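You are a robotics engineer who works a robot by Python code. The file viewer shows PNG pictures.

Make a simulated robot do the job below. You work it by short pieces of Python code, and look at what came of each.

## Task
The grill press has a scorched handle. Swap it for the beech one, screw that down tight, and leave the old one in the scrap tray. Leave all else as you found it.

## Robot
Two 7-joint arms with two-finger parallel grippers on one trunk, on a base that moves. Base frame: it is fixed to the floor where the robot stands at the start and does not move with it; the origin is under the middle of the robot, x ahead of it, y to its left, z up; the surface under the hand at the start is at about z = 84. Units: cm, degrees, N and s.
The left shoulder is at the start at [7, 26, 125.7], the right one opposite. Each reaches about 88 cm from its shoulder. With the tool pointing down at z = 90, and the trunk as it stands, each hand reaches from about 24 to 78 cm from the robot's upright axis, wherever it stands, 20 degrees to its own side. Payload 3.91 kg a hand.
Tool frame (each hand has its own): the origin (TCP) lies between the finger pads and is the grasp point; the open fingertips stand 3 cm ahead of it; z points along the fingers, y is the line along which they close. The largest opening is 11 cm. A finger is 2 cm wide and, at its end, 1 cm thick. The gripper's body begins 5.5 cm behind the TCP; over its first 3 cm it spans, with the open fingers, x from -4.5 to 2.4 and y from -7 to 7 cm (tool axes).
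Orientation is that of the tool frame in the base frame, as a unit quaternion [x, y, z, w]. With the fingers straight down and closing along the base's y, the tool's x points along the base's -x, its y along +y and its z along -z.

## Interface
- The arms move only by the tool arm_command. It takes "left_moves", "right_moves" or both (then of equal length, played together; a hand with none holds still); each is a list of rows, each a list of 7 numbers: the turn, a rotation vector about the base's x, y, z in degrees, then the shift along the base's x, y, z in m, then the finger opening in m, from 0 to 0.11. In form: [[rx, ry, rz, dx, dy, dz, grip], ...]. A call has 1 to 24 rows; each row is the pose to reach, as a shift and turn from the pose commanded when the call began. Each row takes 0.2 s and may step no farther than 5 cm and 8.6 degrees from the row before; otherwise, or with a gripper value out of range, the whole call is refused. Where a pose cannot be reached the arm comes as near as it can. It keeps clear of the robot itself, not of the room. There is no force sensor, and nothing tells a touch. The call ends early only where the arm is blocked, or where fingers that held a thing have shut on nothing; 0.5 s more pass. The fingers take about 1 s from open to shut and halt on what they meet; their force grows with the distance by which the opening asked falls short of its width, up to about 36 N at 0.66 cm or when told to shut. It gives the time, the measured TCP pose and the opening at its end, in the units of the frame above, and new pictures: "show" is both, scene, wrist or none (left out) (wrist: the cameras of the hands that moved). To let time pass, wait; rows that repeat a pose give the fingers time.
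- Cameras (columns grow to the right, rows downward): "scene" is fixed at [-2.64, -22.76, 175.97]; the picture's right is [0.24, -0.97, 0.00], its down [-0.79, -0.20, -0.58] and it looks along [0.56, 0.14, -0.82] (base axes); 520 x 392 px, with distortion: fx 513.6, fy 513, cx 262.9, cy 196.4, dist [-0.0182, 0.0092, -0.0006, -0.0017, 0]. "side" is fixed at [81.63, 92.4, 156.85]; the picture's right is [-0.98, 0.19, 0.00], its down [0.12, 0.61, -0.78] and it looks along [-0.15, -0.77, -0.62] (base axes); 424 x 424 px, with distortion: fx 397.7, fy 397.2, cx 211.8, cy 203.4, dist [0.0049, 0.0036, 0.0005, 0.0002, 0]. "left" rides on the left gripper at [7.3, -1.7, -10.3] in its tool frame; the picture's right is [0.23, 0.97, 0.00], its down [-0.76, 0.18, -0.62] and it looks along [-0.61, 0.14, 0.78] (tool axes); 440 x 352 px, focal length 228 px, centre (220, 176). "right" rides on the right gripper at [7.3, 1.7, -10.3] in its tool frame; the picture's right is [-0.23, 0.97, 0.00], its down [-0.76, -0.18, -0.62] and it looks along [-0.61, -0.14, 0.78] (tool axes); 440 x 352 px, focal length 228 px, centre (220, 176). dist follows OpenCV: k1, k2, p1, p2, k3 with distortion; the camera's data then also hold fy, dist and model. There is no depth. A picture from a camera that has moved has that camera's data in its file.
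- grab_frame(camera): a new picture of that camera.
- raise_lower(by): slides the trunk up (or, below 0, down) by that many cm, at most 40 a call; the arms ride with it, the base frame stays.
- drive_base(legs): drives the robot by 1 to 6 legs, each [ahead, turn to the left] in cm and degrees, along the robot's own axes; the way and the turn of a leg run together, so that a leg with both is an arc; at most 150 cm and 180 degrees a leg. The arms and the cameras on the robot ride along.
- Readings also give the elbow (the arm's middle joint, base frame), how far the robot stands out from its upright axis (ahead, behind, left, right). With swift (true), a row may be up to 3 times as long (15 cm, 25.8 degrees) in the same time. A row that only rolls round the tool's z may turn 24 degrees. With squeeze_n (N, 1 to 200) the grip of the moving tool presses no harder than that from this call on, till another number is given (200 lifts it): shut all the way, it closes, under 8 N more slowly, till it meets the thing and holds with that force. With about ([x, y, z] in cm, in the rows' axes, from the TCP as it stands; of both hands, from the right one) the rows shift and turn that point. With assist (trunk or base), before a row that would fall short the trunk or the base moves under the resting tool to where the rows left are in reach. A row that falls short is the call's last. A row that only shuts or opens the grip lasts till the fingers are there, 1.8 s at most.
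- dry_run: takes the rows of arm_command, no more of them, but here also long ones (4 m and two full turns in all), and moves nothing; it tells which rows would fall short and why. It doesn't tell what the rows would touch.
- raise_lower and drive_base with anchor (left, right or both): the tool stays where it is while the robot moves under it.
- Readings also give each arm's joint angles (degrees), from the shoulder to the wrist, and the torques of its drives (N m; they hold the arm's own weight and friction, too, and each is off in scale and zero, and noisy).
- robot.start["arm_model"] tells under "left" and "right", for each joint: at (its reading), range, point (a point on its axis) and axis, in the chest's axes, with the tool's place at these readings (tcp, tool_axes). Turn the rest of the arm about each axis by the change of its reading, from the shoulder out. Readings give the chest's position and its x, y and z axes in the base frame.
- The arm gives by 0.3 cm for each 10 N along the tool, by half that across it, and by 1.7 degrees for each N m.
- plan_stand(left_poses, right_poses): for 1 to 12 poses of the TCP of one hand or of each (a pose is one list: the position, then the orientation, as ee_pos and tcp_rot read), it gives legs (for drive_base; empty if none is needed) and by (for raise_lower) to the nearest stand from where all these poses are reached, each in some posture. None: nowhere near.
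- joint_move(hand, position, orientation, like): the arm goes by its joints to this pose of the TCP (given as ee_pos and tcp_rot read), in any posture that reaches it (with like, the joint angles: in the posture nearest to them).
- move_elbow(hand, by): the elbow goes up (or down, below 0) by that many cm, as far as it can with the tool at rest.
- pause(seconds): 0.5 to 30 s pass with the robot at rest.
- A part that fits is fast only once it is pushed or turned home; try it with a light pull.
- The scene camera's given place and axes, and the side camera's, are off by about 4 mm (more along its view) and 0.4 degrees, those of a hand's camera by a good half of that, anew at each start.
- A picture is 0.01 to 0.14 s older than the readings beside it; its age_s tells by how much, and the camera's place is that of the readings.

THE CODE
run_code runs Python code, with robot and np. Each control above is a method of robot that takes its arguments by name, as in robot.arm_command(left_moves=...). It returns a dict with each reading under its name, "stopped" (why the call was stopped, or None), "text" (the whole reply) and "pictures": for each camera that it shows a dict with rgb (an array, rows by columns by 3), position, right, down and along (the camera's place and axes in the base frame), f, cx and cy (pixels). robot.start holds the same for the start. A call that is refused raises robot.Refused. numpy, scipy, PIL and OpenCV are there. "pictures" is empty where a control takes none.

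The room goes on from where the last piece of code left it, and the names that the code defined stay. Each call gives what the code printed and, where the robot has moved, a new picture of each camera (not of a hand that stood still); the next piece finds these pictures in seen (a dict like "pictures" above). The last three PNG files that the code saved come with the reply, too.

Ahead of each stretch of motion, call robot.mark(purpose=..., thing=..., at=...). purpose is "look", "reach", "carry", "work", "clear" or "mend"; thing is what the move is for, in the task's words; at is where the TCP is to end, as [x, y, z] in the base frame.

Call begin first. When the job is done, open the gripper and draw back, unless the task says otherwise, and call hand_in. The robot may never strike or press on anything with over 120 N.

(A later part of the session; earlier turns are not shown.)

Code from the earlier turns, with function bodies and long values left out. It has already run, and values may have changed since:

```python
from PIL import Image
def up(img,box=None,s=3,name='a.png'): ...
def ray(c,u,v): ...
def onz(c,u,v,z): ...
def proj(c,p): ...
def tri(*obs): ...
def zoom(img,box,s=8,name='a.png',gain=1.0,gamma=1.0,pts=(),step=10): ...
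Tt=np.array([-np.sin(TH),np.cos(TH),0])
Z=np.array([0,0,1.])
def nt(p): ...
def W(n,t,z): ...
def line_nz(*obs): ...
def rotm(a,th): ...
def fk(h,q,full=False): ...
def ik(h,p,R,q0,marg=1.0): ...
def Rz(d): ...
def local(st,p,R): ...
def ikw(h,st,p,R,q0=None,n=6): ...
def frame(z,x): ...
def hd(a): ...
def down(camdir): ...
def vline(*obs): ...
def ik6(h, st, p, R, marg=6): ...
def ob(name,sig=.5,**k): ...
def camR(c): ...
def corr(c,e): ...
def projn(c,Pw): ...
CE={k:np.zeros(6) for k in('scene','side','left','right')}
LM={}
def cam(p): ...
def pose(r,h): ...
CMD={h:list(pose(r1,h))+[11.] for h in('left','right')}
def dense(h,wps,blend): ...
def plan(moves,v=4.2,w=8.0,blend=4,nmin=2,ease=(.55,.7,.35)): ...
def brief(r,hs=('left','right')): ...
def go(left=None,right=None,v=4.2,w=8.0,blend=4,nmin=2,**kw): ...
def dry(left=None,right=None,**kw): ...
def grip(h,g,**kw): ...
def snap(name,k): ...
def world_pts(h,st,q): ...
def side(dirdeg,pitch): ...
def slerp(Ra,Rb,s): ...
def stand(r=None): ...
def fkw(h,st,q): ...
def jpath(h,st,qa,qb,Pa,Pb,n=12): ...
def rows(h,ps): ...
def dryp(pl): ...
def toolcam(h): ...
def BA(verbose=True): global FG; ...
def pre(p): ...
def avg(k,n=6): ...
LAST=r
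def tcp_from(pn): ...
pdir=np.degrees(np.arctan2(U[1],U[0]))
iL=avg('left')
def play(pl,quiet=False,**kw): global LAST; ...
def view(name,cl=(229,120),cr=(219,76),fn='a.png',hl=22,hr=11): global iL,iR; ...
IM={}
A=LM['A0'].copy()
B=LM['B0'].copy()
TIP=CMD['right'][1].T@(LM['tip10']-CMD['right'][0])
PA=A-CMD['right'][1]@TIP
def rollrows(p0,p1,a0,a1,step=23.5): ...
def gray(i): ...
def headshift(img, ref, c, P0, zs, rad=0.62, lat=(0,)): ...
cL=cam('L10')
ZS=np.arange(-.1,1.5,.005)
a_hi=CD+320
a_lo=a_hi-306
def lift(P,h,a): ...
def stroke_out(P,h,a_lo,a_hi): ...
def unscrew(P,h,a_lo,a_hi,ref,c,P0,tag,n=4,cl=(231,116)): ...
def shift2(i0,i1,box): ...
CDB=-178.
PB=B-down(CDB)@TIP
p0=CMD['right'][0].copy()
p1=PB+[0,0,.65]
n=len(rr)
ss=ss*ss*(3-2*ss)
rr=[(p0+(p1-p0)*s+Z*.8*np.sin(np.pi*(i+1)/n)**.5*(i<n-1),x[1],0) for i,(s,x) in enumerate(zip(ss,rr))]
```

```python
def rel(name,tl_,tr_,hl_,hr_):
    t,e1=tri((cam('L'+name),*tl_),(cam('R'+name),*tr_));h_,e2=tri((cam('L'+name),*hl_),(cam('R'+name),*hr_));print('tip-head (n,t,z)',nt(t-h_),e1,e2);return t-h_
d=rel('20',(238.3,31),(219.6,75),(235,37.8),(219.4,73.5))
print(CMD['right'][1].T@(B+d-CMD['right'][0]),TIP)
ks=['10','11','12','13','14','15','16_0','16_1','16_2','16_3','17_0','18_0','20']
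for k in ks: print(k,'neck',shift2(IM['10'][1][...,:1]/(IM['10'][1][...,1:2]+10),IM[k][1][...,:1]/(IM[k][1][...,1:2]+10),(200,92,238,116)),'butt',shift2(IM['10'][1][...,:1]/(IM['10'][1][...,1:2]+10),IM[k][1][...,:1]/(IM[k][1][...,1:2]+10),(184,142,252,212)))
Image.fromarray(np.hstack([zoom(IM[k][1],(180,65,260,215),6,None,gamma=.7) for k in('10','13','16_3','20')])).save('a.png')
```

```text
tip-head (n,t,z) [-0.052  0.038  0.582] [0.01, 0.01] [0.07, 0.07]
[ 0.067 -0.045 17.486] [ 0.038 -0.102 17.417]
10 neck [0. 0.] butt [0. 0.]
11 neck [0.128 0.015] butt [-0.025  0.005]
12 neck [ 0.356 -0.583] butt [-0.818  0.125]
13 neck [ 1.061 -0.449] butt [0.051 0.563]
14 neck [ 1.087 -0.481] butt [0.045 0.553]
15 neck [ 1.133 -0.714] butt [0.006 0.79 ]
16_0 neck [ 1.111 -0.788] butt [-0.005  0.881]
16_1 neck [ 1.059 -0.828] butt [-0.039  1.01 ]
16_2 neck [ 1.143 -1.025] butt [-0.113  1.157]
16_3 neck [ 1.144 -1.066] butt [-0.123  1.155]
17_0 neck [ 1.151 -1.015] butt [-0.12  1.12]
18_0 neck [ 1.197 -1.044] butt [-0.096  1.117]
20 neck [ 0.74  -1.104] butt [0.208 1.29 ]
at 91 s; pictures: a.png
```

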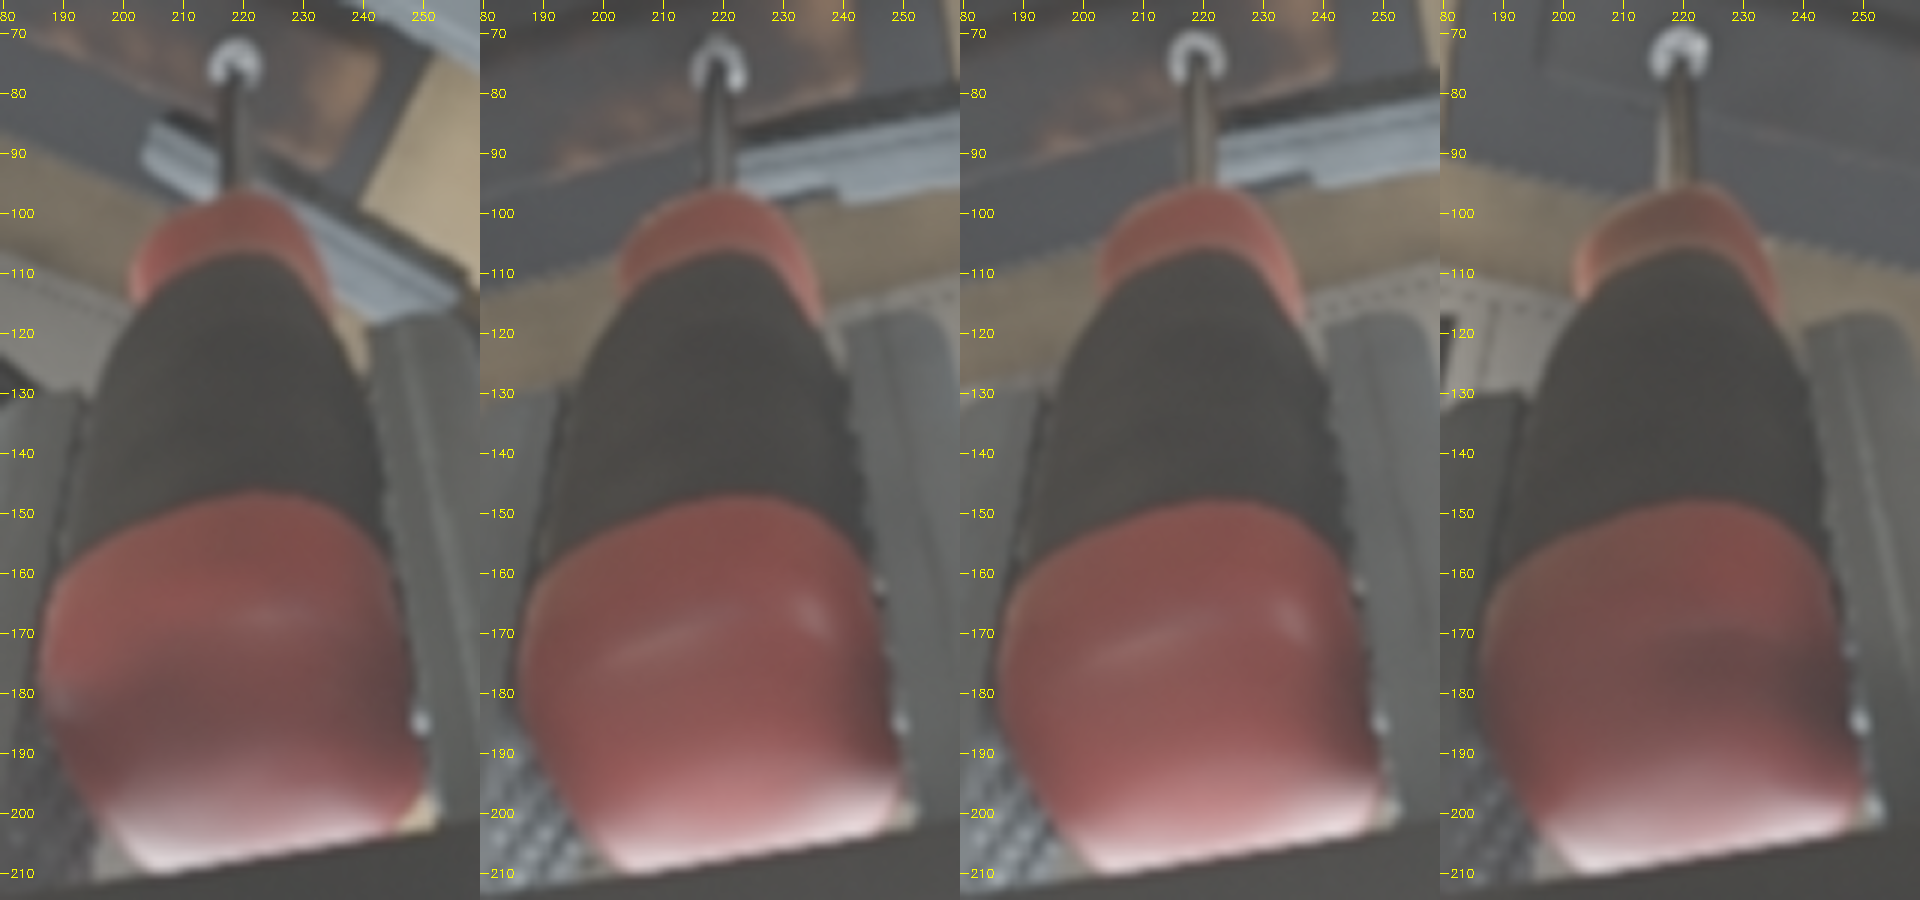

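```python
PB=PB-np.r_[d[:2],0]*.8;PB[2]=PA[2]+.08
robot.mark(purpose='work',thing='screw',at=list(map(float,PB-[0,0,.35])))
b_hi=CDB+324;b_lo=b_hi-306
play({'right':[(PB+[0,0,dz],down(CDB),0) for dz in(.3,-.05,-.4)]+rollrows(PB-[0,0,.4],PB-[0,0,.3],CDB,b_hi)+lift(PB,.08,b_hi)})
view('21',cl=(236,28),fn='b.png');hB=headshift(iL,IM['20'][0],cL,B,ZS);print(hB);hB=hB[0]
if hB>.03: hB=unscrew(PB,hB,b_lo,b_hi,IM['20'][0],cL,B,'22_',n=3,cl=(236,28))
```

```text
t 95.2 stopped: None chest z 125.83
  right [ 38.48 -10.37 109.71] err [-0.112  0.137  0.088] [ 0.08 -0.14  0.17] grip 2.87 
    q [120.9, 14.8, -105.1, 130.9, -65.1, 18.1, -163.2] tau [17.27, 0.11, 6.54, -1.46, -0.12, 0.12, 0.05]
(np.float64(0.075), 0, 0.99)
0 [0.05 0.17 0.36] 0.15 0.0 0.987 [120.7, 14.7, -104.8, 131.0, -65.6, 18.0, -163.1]
1 [-0.01  0.17  0.47] 0.22 0.0 0.987 [120.9, 14.7, -105.0, 130.8, -65.6, 18.3, -163.4]
2 [0.04 0.05 0.39] 0.3 0.0 0.988 [121.0, 14.5, -104.9, 130.7, -65.3, 18.5, -163.2]
at 116 s; pictures: scene, right, side, b.png, a.png
```

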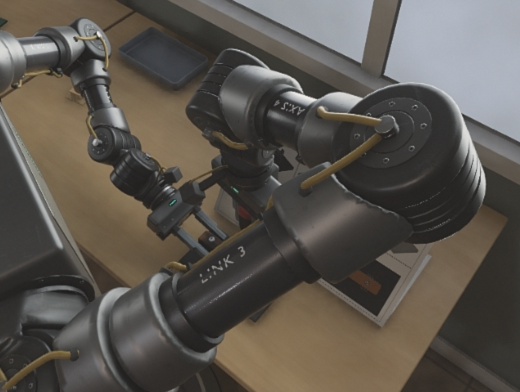

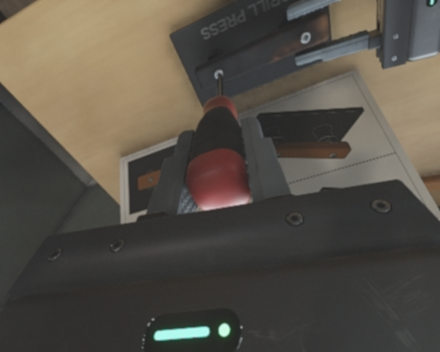

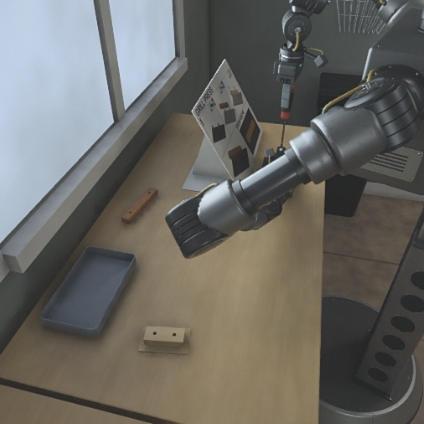

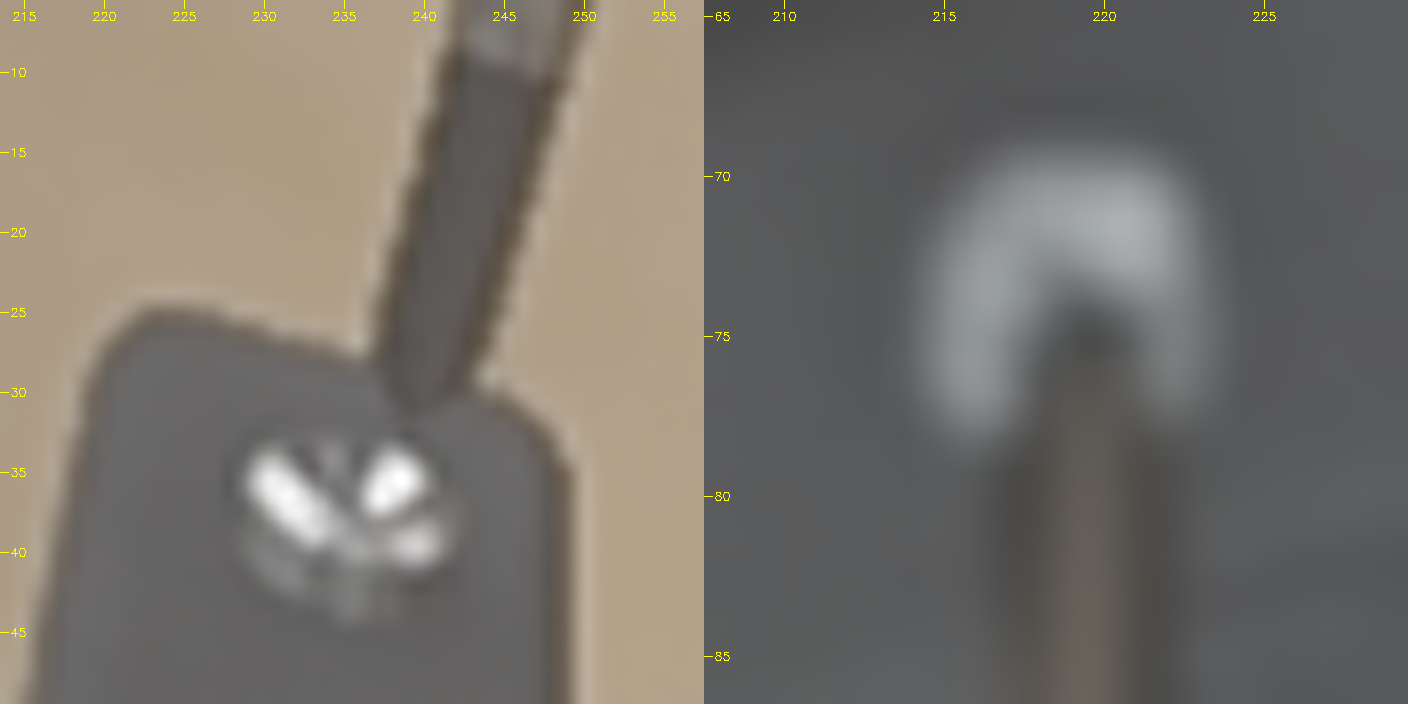

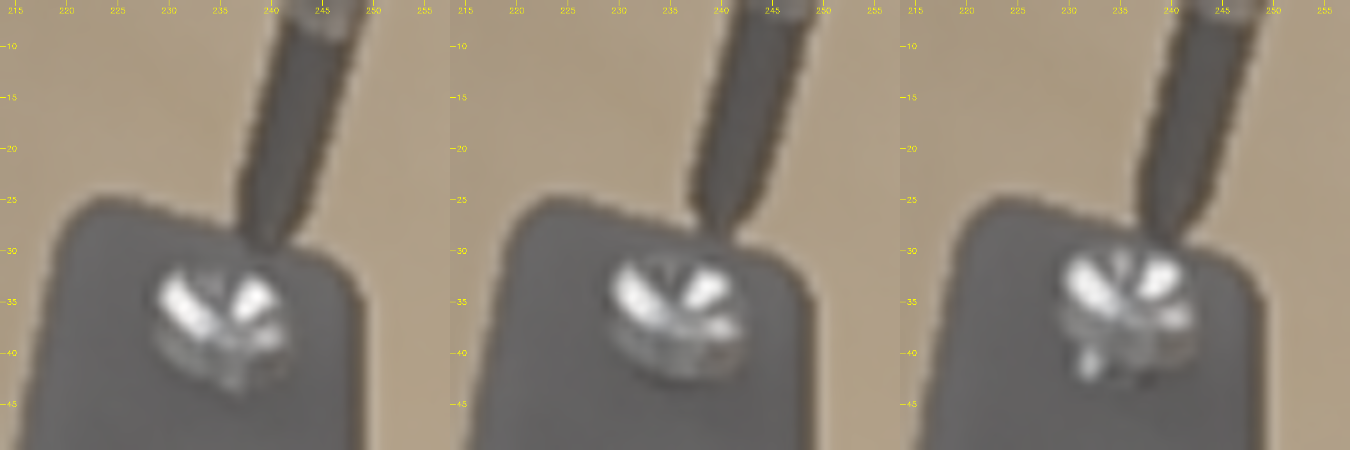

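```python
hB=unscrew(PB,hB,b_lo,b_hi,IM['20'][0],cL,B,'23_',n=3,cl=(236,28))
```

```text
0 [0.09 0.26 0.34] 0.37 0.0 0.986 [120.7, 15.0, -104.3, 131.2, -66.0, 18.4, -162.9]
1 [0.09 0.16 0.37] 0.445 0.0 0.982 [120.7, 15.0, -104.0, 131.1, -66.3, 18.5, -163.1]
2 [0.14 0.05 0.36] 0.48 0.02 0.981 [120.7, 15.1, -104.0, 130.8, -66.3, 18.7, -163.3]
at 138 s; pictures: scene, side, a.png
```

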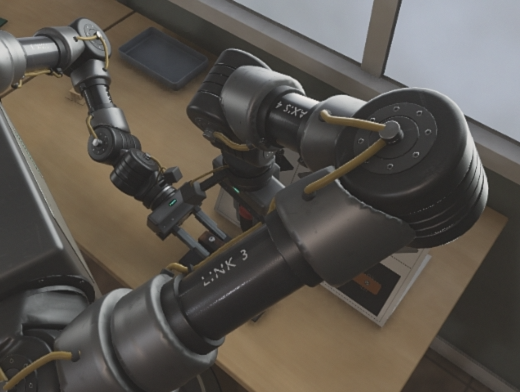

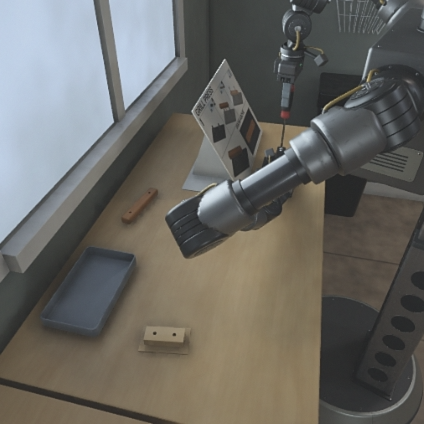

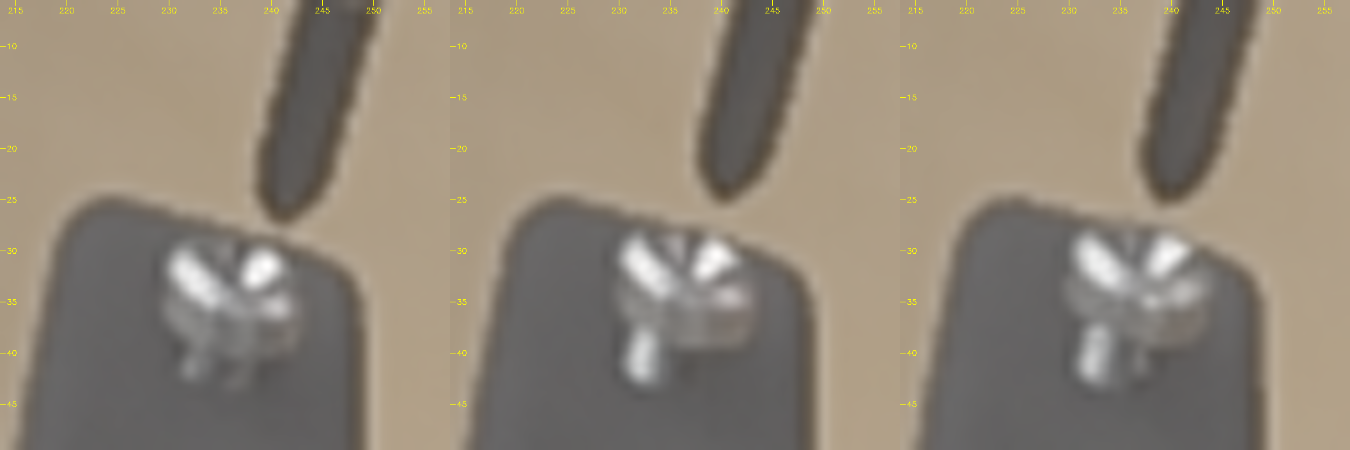

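```python
PARK=W(36,-17,112.5);RD=down(pdir+180)
pl0,Rl0=CMD['left'][:2]
lw=[(pl0+[0,0,3.5],slerp(Rl0,RD,.12),5),(np.r_[A[:2],96.8],RD,3.2)]
rw=[(CMD['right'][0]+[0,0,2.5],None),(PARK,down(122))]
dry(left=lw,right=rw,blend=2)
robot.mark(purpose='clear',thing='grill press',at=list(map(float,pl0)))
grip('left',5,quiet=True)
robot.mark(purpose='reach',thing='screw',at=[float(A[0]),float(A[1]),94.4])
r=go(left=lw,right=rw,blend=2)
def lview(name,box=(180,85,270,165),s=12,fn='a.png',pts=(),tpts=(),gamma=.55):
    global iL
    snap('L'+name,'left');iL=avg('left');IM[name]=(iL,None);CM[name]=([np.copy(x) for x in CMD['left']],LAST)
    pp=[projn(cam('L'+name),p)[0] for p in pts]+[projn(corr(toolcam('left'),CE['left']),np.array(p,float))[0] for p in tpts]
    return zoom(iL,box,s,fn,gamma=gamma,pts=pp)
CM={}
lview('30',pts=[A+.46*Z]);
```

```text
11 rows: right hand would fall short: row 8, 9, 10, 11 (row 8: joint 5, 7 at its end (1 is at the shoulder); short by 2.0 cm and 2.0 degrees; the last pose is in reach with the trunk moved by -10.0 cm; with assist the robot looks for a place from which the rows are in reach)
MSG ['right hand out of reach, approached as far as the arm can: row 8 (row 8: joint 7 at its end (1 is at the shoulder); short by 2.6 cm and 2.0 degrees)']
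t 140.8 stopped: None chest z 126.01
  left [42.98 -1.01 96.14] err [ 0.219  0.479 -0.66 ] [-13.74   6.39   0.05] grip 3.58 
    q [111.3, -4.9, -125.7, 129.3, -38.4, -16.7, -38.0] tau [12.14, 3.1, 5.14, 1.19, 0.73, 0.11, -0.24]
  right [ 30.08 -23.68 112.45] err [ 4.424  6.763 -0.05 ] [ 0.04 -0.16  7.69] grip 2.87 
    q [129.5, 38.9, -115.7, 132.3, -70.0, 22.5, -172.5] tau [15.55, -4.85, 6.46, -1.73, 0.0, 0.05, 0.01]
Traceback (most recent call last):
  File "code44", line 10, in <module>
    r=go(left=lw,right=rw,blend=2)
  File "code13", line 63, in go
    return play(plan({h:x for h,x in(('left',left),('right',right)) if x},v,w,blend,nmin),**kw)
  File "code30", line 16, in play
    raise RuntimeError('stopped')
RuntimeError: stopped
at 141 s; pictures: scene, right, left, side
```

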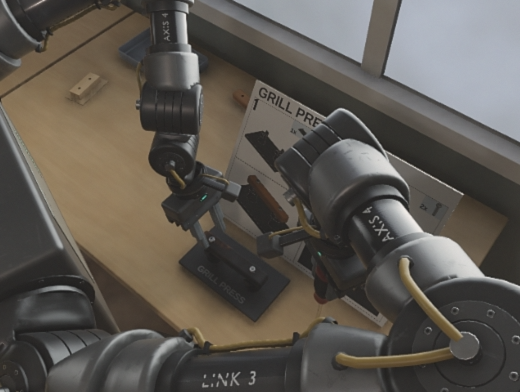

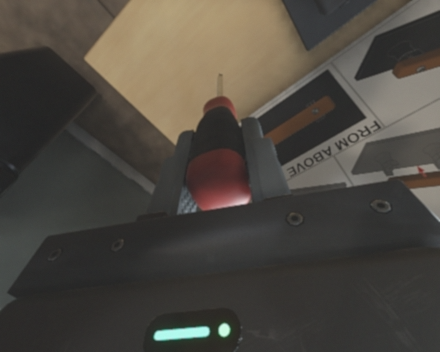

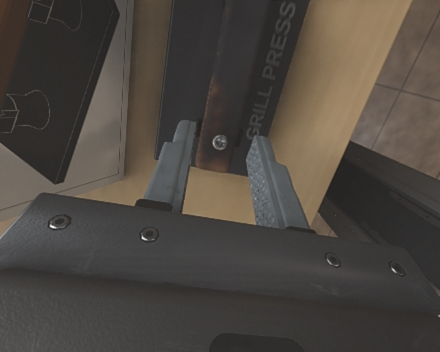

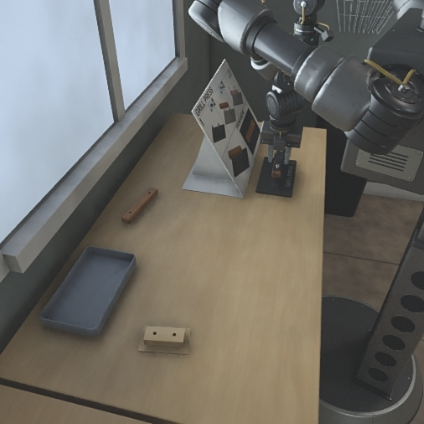

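```python
def ok(left=None,right=None,**kw):
    pl=plan({h:x for h,x in(('left',left),('right',right)) if x},**kw);n=len(next(iter(pl.values())))
    idx=np.unique(np.linspace(0,n-1,min(n,24)).round().astype(int))
    t=robot.dry_run(**{h+'_moves':rows(h,[ps[i] for i in idx]) for h,ps in pl.items()})['text'];print(n,'rows:',t);return t.startswith('every row')
def sgo(left=None,right=None,v=4.2,w=8.0,blend=4,**kw):
    if not ok(left,right,v=v,w=w,blend=blend): raise RuntimeError('not in reach; nothing moved')
    return go(left,right,v,w,blend,**kw)
def lview(name,box=(180,85,270,165),s=12,fn='a.png',pts=(),tpts=(),gamma=.55):
    global iL
    snap('L'+name,'left');iL=avg('left');IM[name]=(iL,None);CM[name]=([np.copy(x) for x in CMD['left']],LAST)
    pp=[projn(cam('L'+name),p)[0] for p in pts]+[projn(corr(toolcam('left'),CE['left']),np.array(p,float))[0] for p in tpts]
    return zoom(iL,box,s,fn,gamma=gamma,pts=pp)
CM={}
CMD['left'][2]=3.58
lview('29',box=(195,120,245,165),s=18,fn='b.png',pts=[A+.46*Z])
PARK=W(37,-16,112.5)
r=sgo(left=[(np.r_[A[:2],96.],RD,3.2)],right=[(PARK,down(104))])
lview('30',pts=[A+.46*Z]);
```

```text
5 rows: every row is in reach
t 142.5 stopped: None chest z 125.81
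  left [42.65 -1.44 95.96] err [-0.111  0.049 -0.04 ] [-0.18  0.29  0.1 ] grip 3.27 
    q [111.3, -11.2, -121.3, 119.7, -49.1, 2.1, -35.9] tau [12.88, 2.81, 5.42, 0.87, 0.27, 0.32, -0.19]
  right [ 26.79 -29.91 112.76] err [-0.191  0.04   0.26 ] [-0.11  0.23  0.22] grip 2.87 
    q [132.6, 46.5, -122.3, 126.2, -74.0, 22.8, -162.8] tau [15.59, -7.42, 6.94, -1.66, -0.06, 0.04, 0.05]
at 142 s; pictures: scene, right, left, side, b.png, a.png
```

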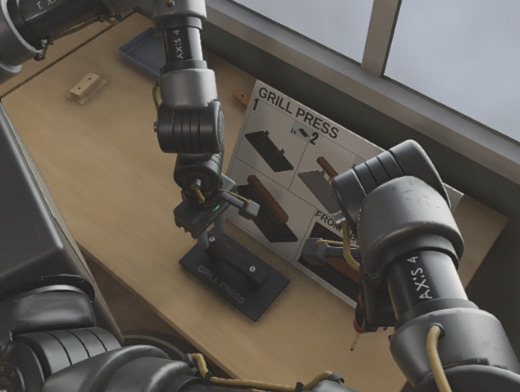

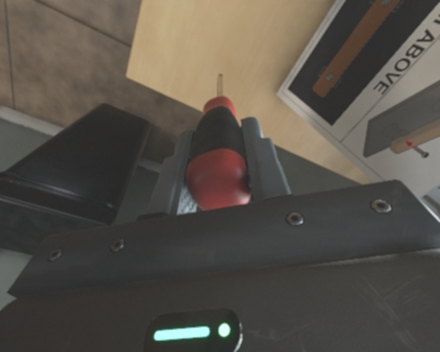

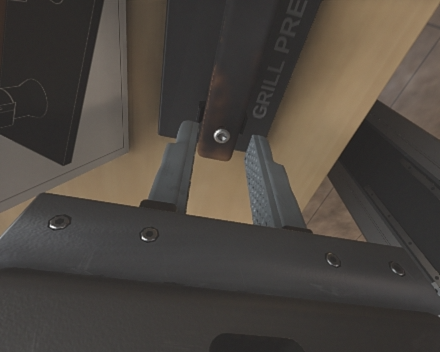

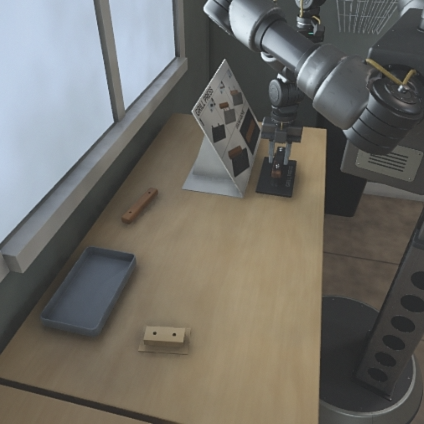

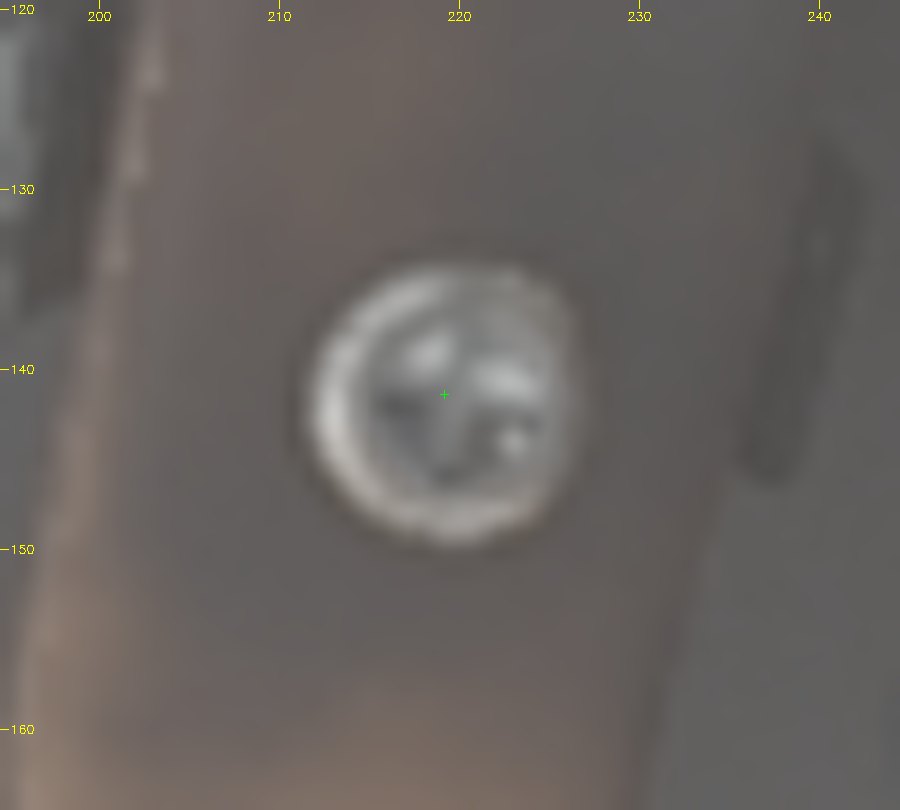

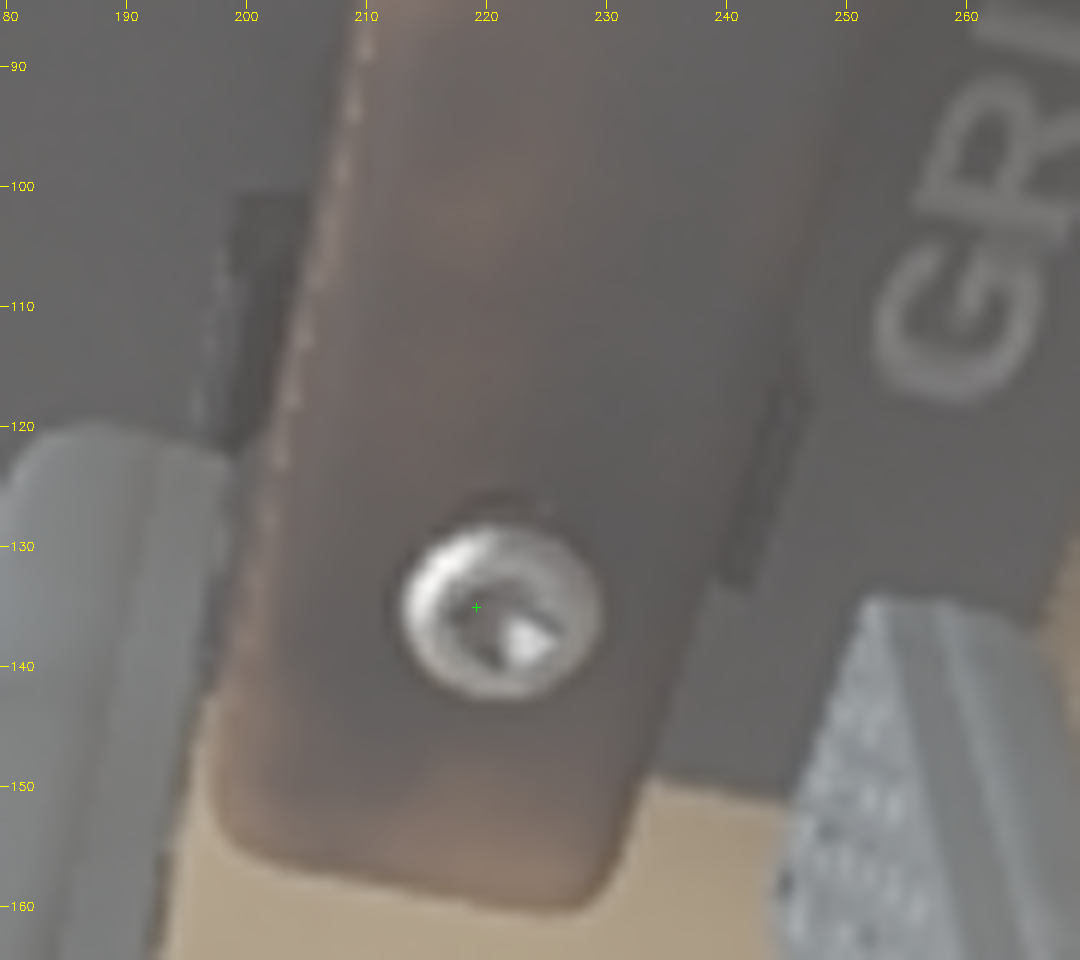

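```python
def intool(uv,z,h='left'):
    c=corr(toolcam(h),CE[h]);o,r_=ray(c,*uv);return o+r_*(z-o[2])/r_[2]
d=intool((221.2,135.5),4.03);print(d)
GA=CMD['left'][0]+RD@[d[0],d[1],0];GA[2]=94.45
r=go(left=[(GA,RD,2.2)],v=1.2)
r=grip('left',0,squeeze_n=15)
a=lview('31',box=(195,110,255,170),fn=None)
robot.mark(purpose='carry',thing='screw',at=[float(LM['h1'][0]),float(LM['h1'][1]),89.5])
if .8<r['left_grip_width']<1.4:
    r=play({'left':[(GA+[0,0,dz],RD,0) for dz in(.2,.6,1.2,2,2.8,3.4,3.6)]})
b=lview('32',box=(195,100,255,160),fn=None)
Image.fromarray(np.hstack([a,b])).save('a.png')
```

```text
[-0.128 -0.032  4.03 ]
t 143.5 stopped: None chest z 126.06
  left [42.8  -1.33 94.24] err [-0.044  0.057 -0.21 ] [-0.22  0.13  0.1 ] grip 2.23 
    q [107.5, -11.0, -121.4, 118.7, -51.4, -0.4, -37.0] tau [13.05, 2.18, 5.87, 1.09, 0.2, 0.54, -0.18]
t 144.7 stopped: None chest z 126.06
  left [42.84 -1.37 94.34] err [-0.004  0.017 -0.11 ] [-0.22  0.13  0.1 ] grip 1.01 
    q [107.6, -11.0, -121.3, 118.6, -51.5, -0.1, -37.0] tau [12.49, 2.2, 5.77, 0.81, 0.2, 0.58, -0.2]
t 146.5 stopped: None chest z 126.06
  left [42.83 -1.21 98.03] err [-0.014  0.177 -0.02 ] [-0.22  0.13  0.1 ] grip 1.01 
    q [112.2, -9.4, -117.3, 121.0, -52.6, 4.0, -35.3] tau [12.49, 3.88, 5.7, 0.53, 0.11, 0.59, -0.21]
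at 146 s; pictures: scene, left, side, a.png
```

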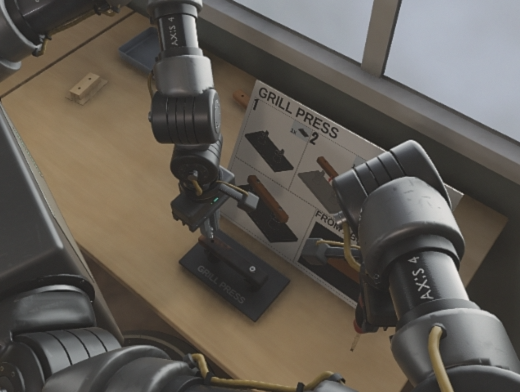

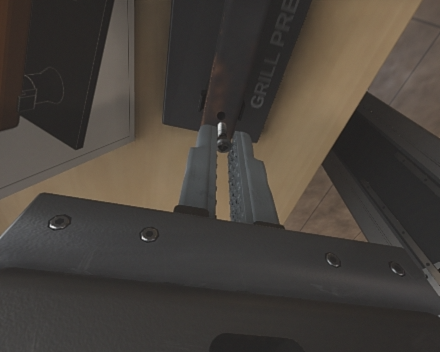

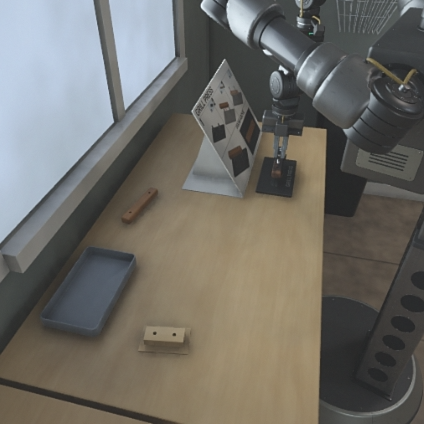

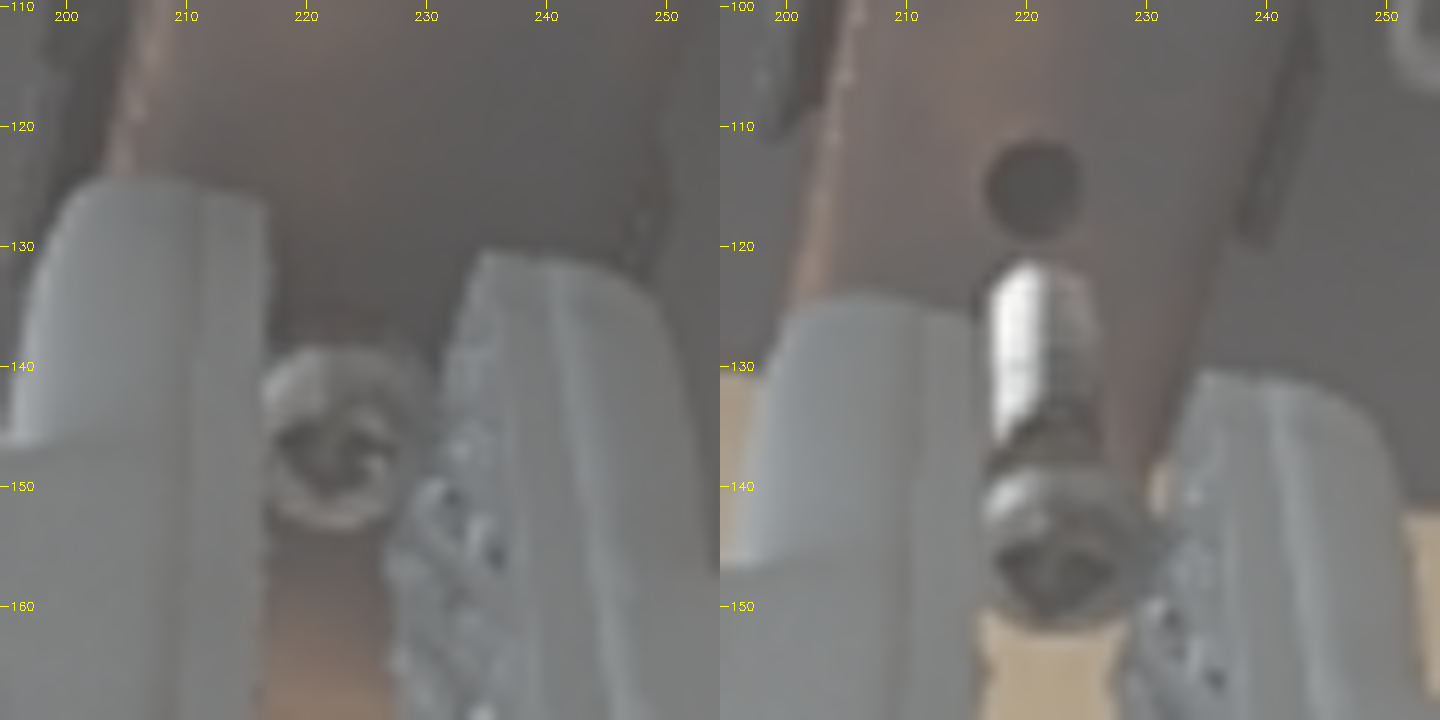

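```python
print(intool((222.6,145),2.45),[intool((221.7,124.8),z) for z in(5.1,5.3,5.5,5.7)],[intool((220.5,115.3),z) for z in(6.7,6.9,7.1)])
H1=LM['h1'].copy();H2=LM['h2'].copy();print(H1,H2)
p=np.r_[H1[:2],92.4]
r=sgo(left=[(CMD['left'][0]+3*Tt+[0,0,1],None),(np.r_[H1[:2]-2*Tt[:2],97.5],None),(p,None)])
lview('33',box=(190,100,260,160),s=14,pts=[H1]);
snap('D33','side');zoom(avg('side'),(135,295,190,350),16,'b.png',gamma=.8)
```

```text
[0.071 0.004 2.45 ] [array([ 0.155, -0.056,  5.1  ]), array([ 0.061, -0.032,  5.3  ]), array([-0.034, -0.009,  5.5  ]), array([-0.128,  0.015,  5.7  ])] [array([ 0.156, -0.141,  6.7  ]), array([ 0.071, -0.12 ,  6.9  ]), array([-0.015, -0.1  ,  7.1  ])]
[83.735 44.511 86.253] [79.905 45.597 86.254]
17 rows: left hand would fall short: row 7, 8 (row 7: joint 3, 4 at its end (1 is at the shoulder); short by 2.0 cm and 0.0 degrees; another posture of the arm reaches the last pose; with assist the robot looks for a place from which the rows are in reach)
Traceback (most recent call last):
  File "code47", line 5, in <module>
    r=sgo(left=[(CMD['left'][0]+3*Tt+[0,0,1],None),(np.r_[H1[:2]-2*Tt[:2],97.5],None),(p,None)])
  File "code45", line 7, in sgo
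    if not ok(left,right,v=v,w=w,blend=blend): raise RuntimeError('not in reach; nothing moved')
                                               ^^^^^^^^^^^^^^^^^^^^^^^^^^^^^^^^^^^^^^^^^^^^^^^^^
RuntimeError: not in reach; nothing moved
at 146 s; pictures: scene, side
```

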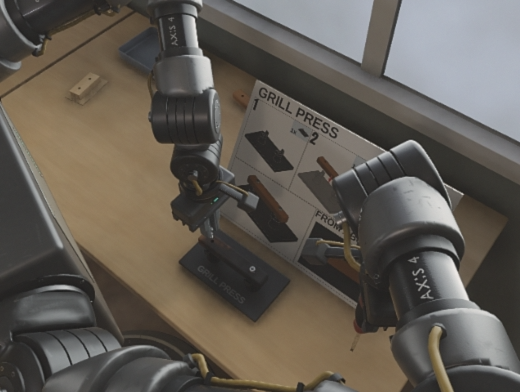

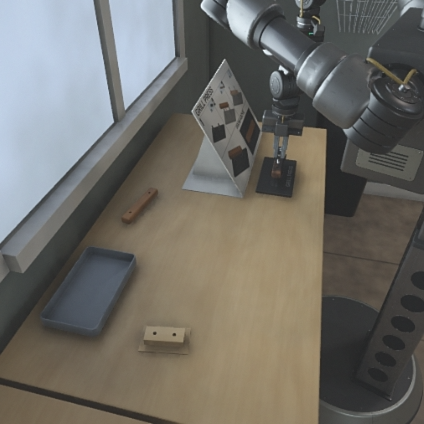

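```python
VIA=W(54,44,98.5)
r=sgo(left=[(VIA,None),(np.r_[H1[:2]-2*Tt[:2],95.5],None),(p,None)],blend=10)
lview('33',box=(190,100,260,160),s=14,pts=[H1]);
snap('D33','side');zoom(avg('side'),(135,295,190,350),16,'b.png',gamma=.8);
```

```text
17 rows: every row is in reach
t 151.0 stopped: None chest z 125.88
  left [83.59 44.58 92.42] err [-0.145  0.069  0.02 ] [-0.22  0.13  0.04] grip 1.01 
    q [117.5, 89.6, -132.5, 103.4, -75.3, -3.0, -148.4] tau [5.03, -11.82, 7.39, 1.85, 0.28, 0.47, -0.15]
at 151 s; pictures: scene, left, side, a.png, b.png
```

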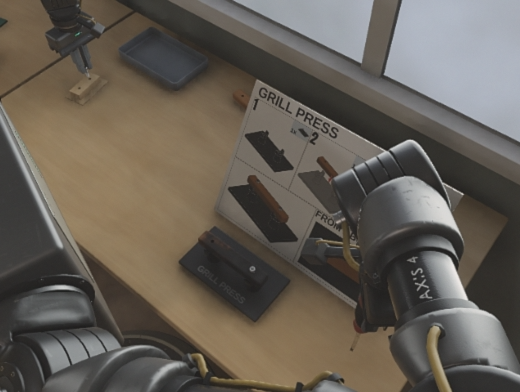

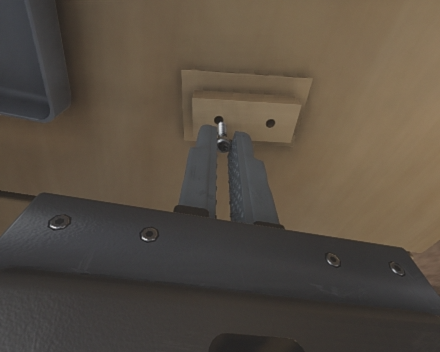

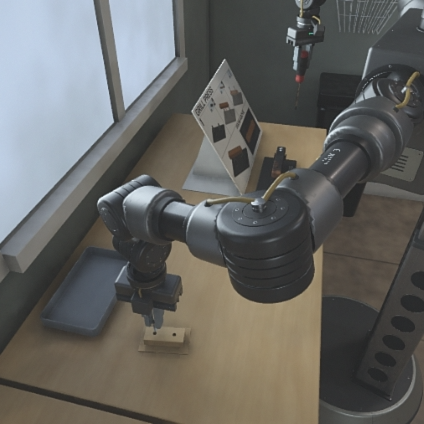

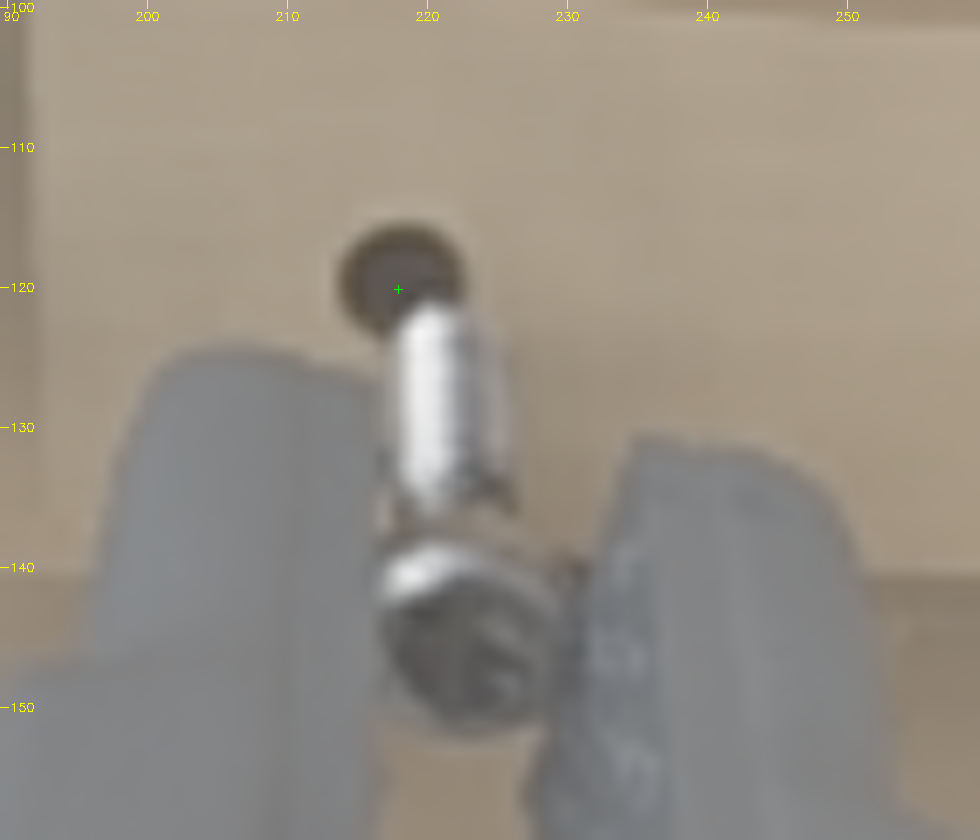

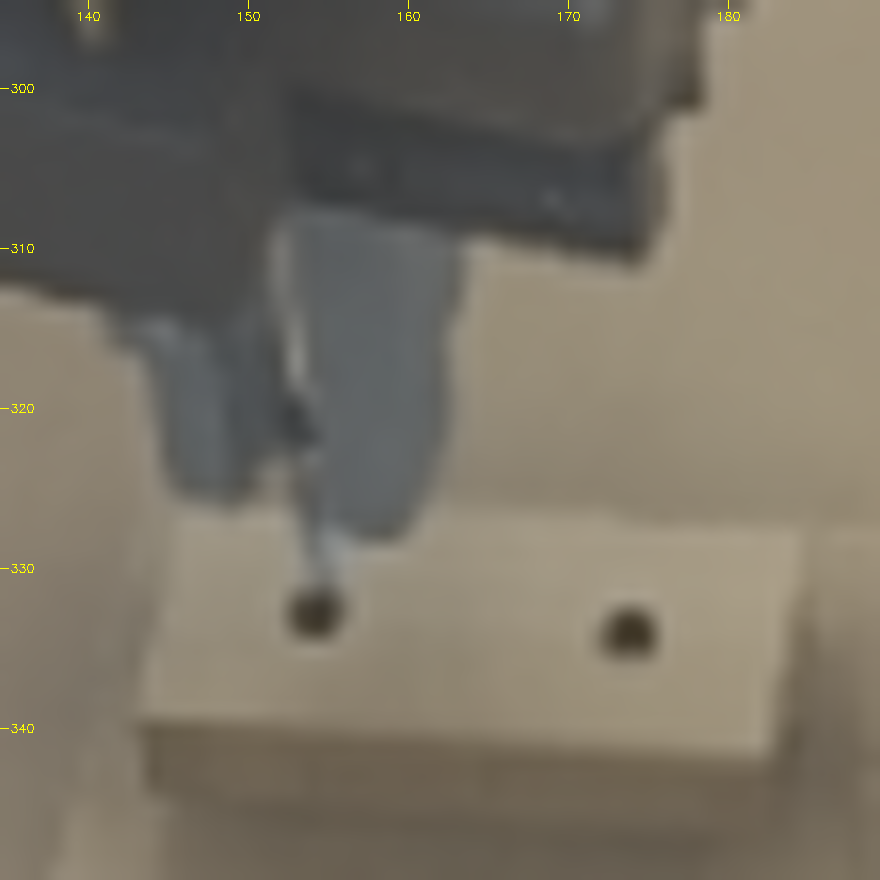

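```python
def blob(img,uv,rad=7,dark=True):
    g=gray(img);u,v=map(int,map(round,uv));w=g[v-rad:v+rad+1,u-rad:u+rad+1];bg=np.median(np.r_[w[0],w[-1],w[:,0],w[:,-1]]);fg=np.percentile(w,5)
    m=np.clip((bg-w)/(bg-fg),0,1);m[m<.2]=0;yy,xx=np.mgrid[-rad:rad+1,-rad:rad+1];return np.array([u+(m*xx).sum()/m.sum(),v+(m*yy).sum()/m.sum()]),2*np.sqrt(m.sum()/np.pi)
b2,dia=blob(iL,(270,123));print(b2,dia)
for z in(6.0,6.15,6.3): print(z,intool((218.2,119.5),z),np.linalg.norm(intool((218.2,119.5),z)-intool(b2,z)))
ob('h1',.3,L33=(218.2,119.5));ob('h2',.3,L33=b2)
ST_=intool((221.6,124.8),5.35);dd=intool((218.2,119.5),6.15)-ST_;print(ST_,dd)
p=CMD['left'][0]+RD@[dd[0],dd[1],.55]
r=play({'left':[(p+[0,0,.25],RD,0),(p,RD,0)]})
lview('34',box=(200,108,245,158),s=18);print(blob(iL,(274,127)))
```

```text
[269.962 122.815] 8.545304
6.0 [ 0.091 -0.305  6.   ] 3.9359698741662847
6.15 [ 0.024 -0.291  6.15 ] 3.972848907094619
6.3 [-0.044 -0.276  6.3  ] 4.009727940022953
[ 0.036 -0.034  5.35 ] [-0.012 -0.257  0.8  ]
t 151.7 stopped: None chest z 125.88
  left [83.95 44.5  91.85] err [-0.023  0.088 -0.   ] [-0.22  0.13  0.1 ] grip 1.01 
    q [116.3, 88.6, -133.2, 102.7, -73.4, -2.8, -148.3] tau [5.7, -10.74, 7.51, 1.8, 0.24, 0.41, -0.16]
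(array([274.638, 128.597]), np.float32(8.618054))
at 152 s; pictures: scene, left, side, a.png
```

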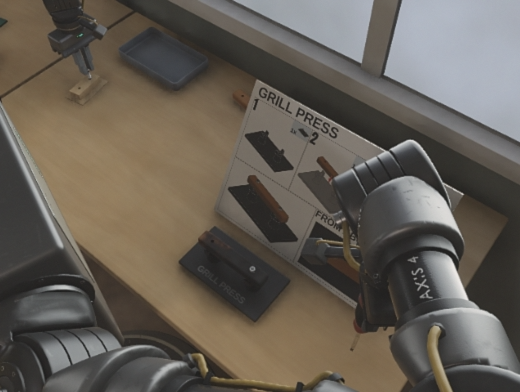

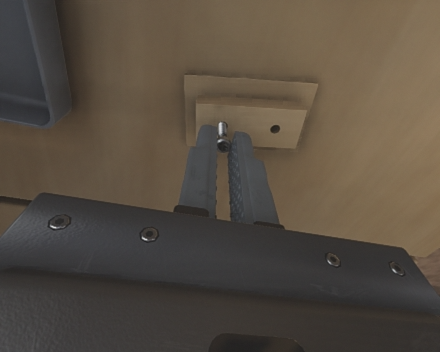

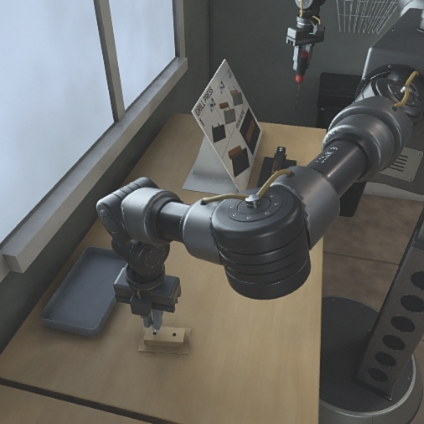

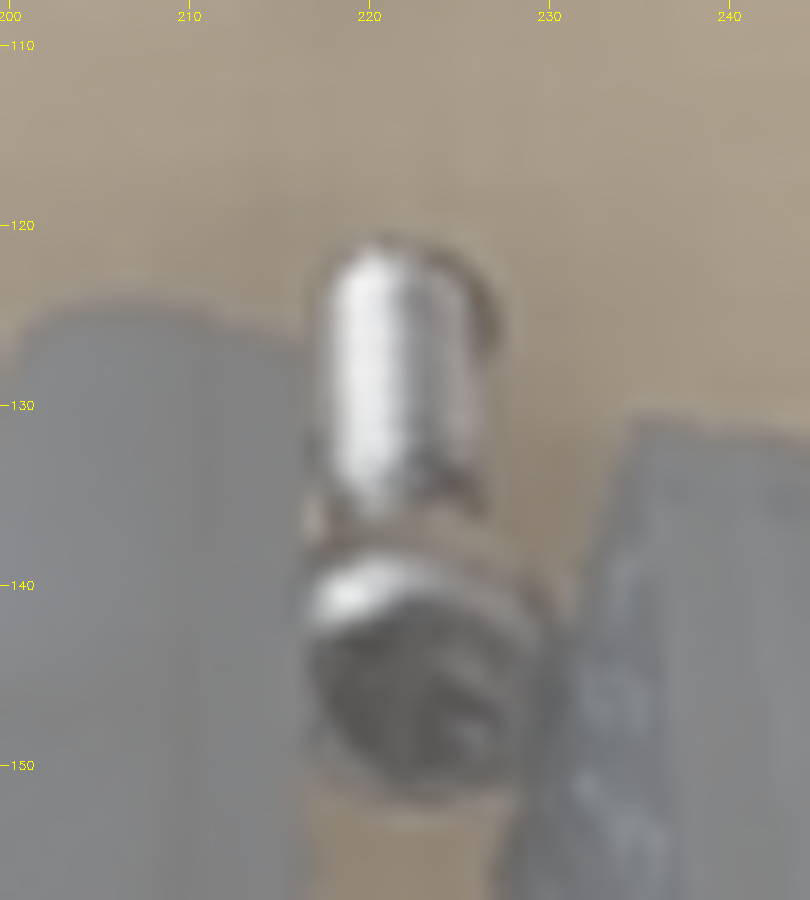

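```python
h12=intool((218.2,119.5),6.2)-intool(b2,6.2)
dd=intool((274.64,128.6),5.63)+h12-ST_;print(dd)
p=CMD['left'][0]+RD@[dd[0]*.7,dd[1]*.7,0]
r=play({'left':[(p-[0,0,dz],RD,0) for dz in(.05,.25,.5,.8)]})
a=lview('35',box=(200,108,245,158),s=18,fn=None);sh=shift2(IM['34'][0],iL,(216,136,230,152));print(sh,blob(iL,(276,134)))
if np.abs(sh).max()<1:
    r=play({'left':[(p-[0,0,dz],RD,0) for dz in(1.2,1.6,1.8)]})
b=lview('36',box=(200,108,245,158),s=18,fn=None);print(shift2(IM['34'][0],iL,(216,136,230,152)))
Image.fromarray(np.hstack([a,b])).save('a.png')
```

```text
[-0.164  0.068  0.28 ]
t 152.7 stopped: None chest z 125.88
  left [83.97 44.73 91.04] err [-0.009  0.194 -0.01 ] [-0.22  0.13  0.1 ] grip 1.01 
    q [114.9, 88.2, -133.9, 101.7, -71.2, -2.8, -149.0] tau [5.38, -10.83, 7.27, 1.37, 0.28, 0.52, -0.23]
[-0.003 -0.013] (array([278.576, 130.867]), np.float32(8.824849))
t 153.6 stopped: None chest z 125.88
  left [83.98 44.65 90.01] err [ 0.001  0.114 -0.04 ] [-0.22  0.13  0.1 ] grip 1.01 
    q [113.2, 87.5, -134.7, 101.1, -68.6, -2.9, -149.1] tau [5.36, -10.23, 7.1, 1.3, 0.32, 0.61, -0.21]
[0.022 0.001]
at 154 s; pictures: scene, left, side, a.png
```

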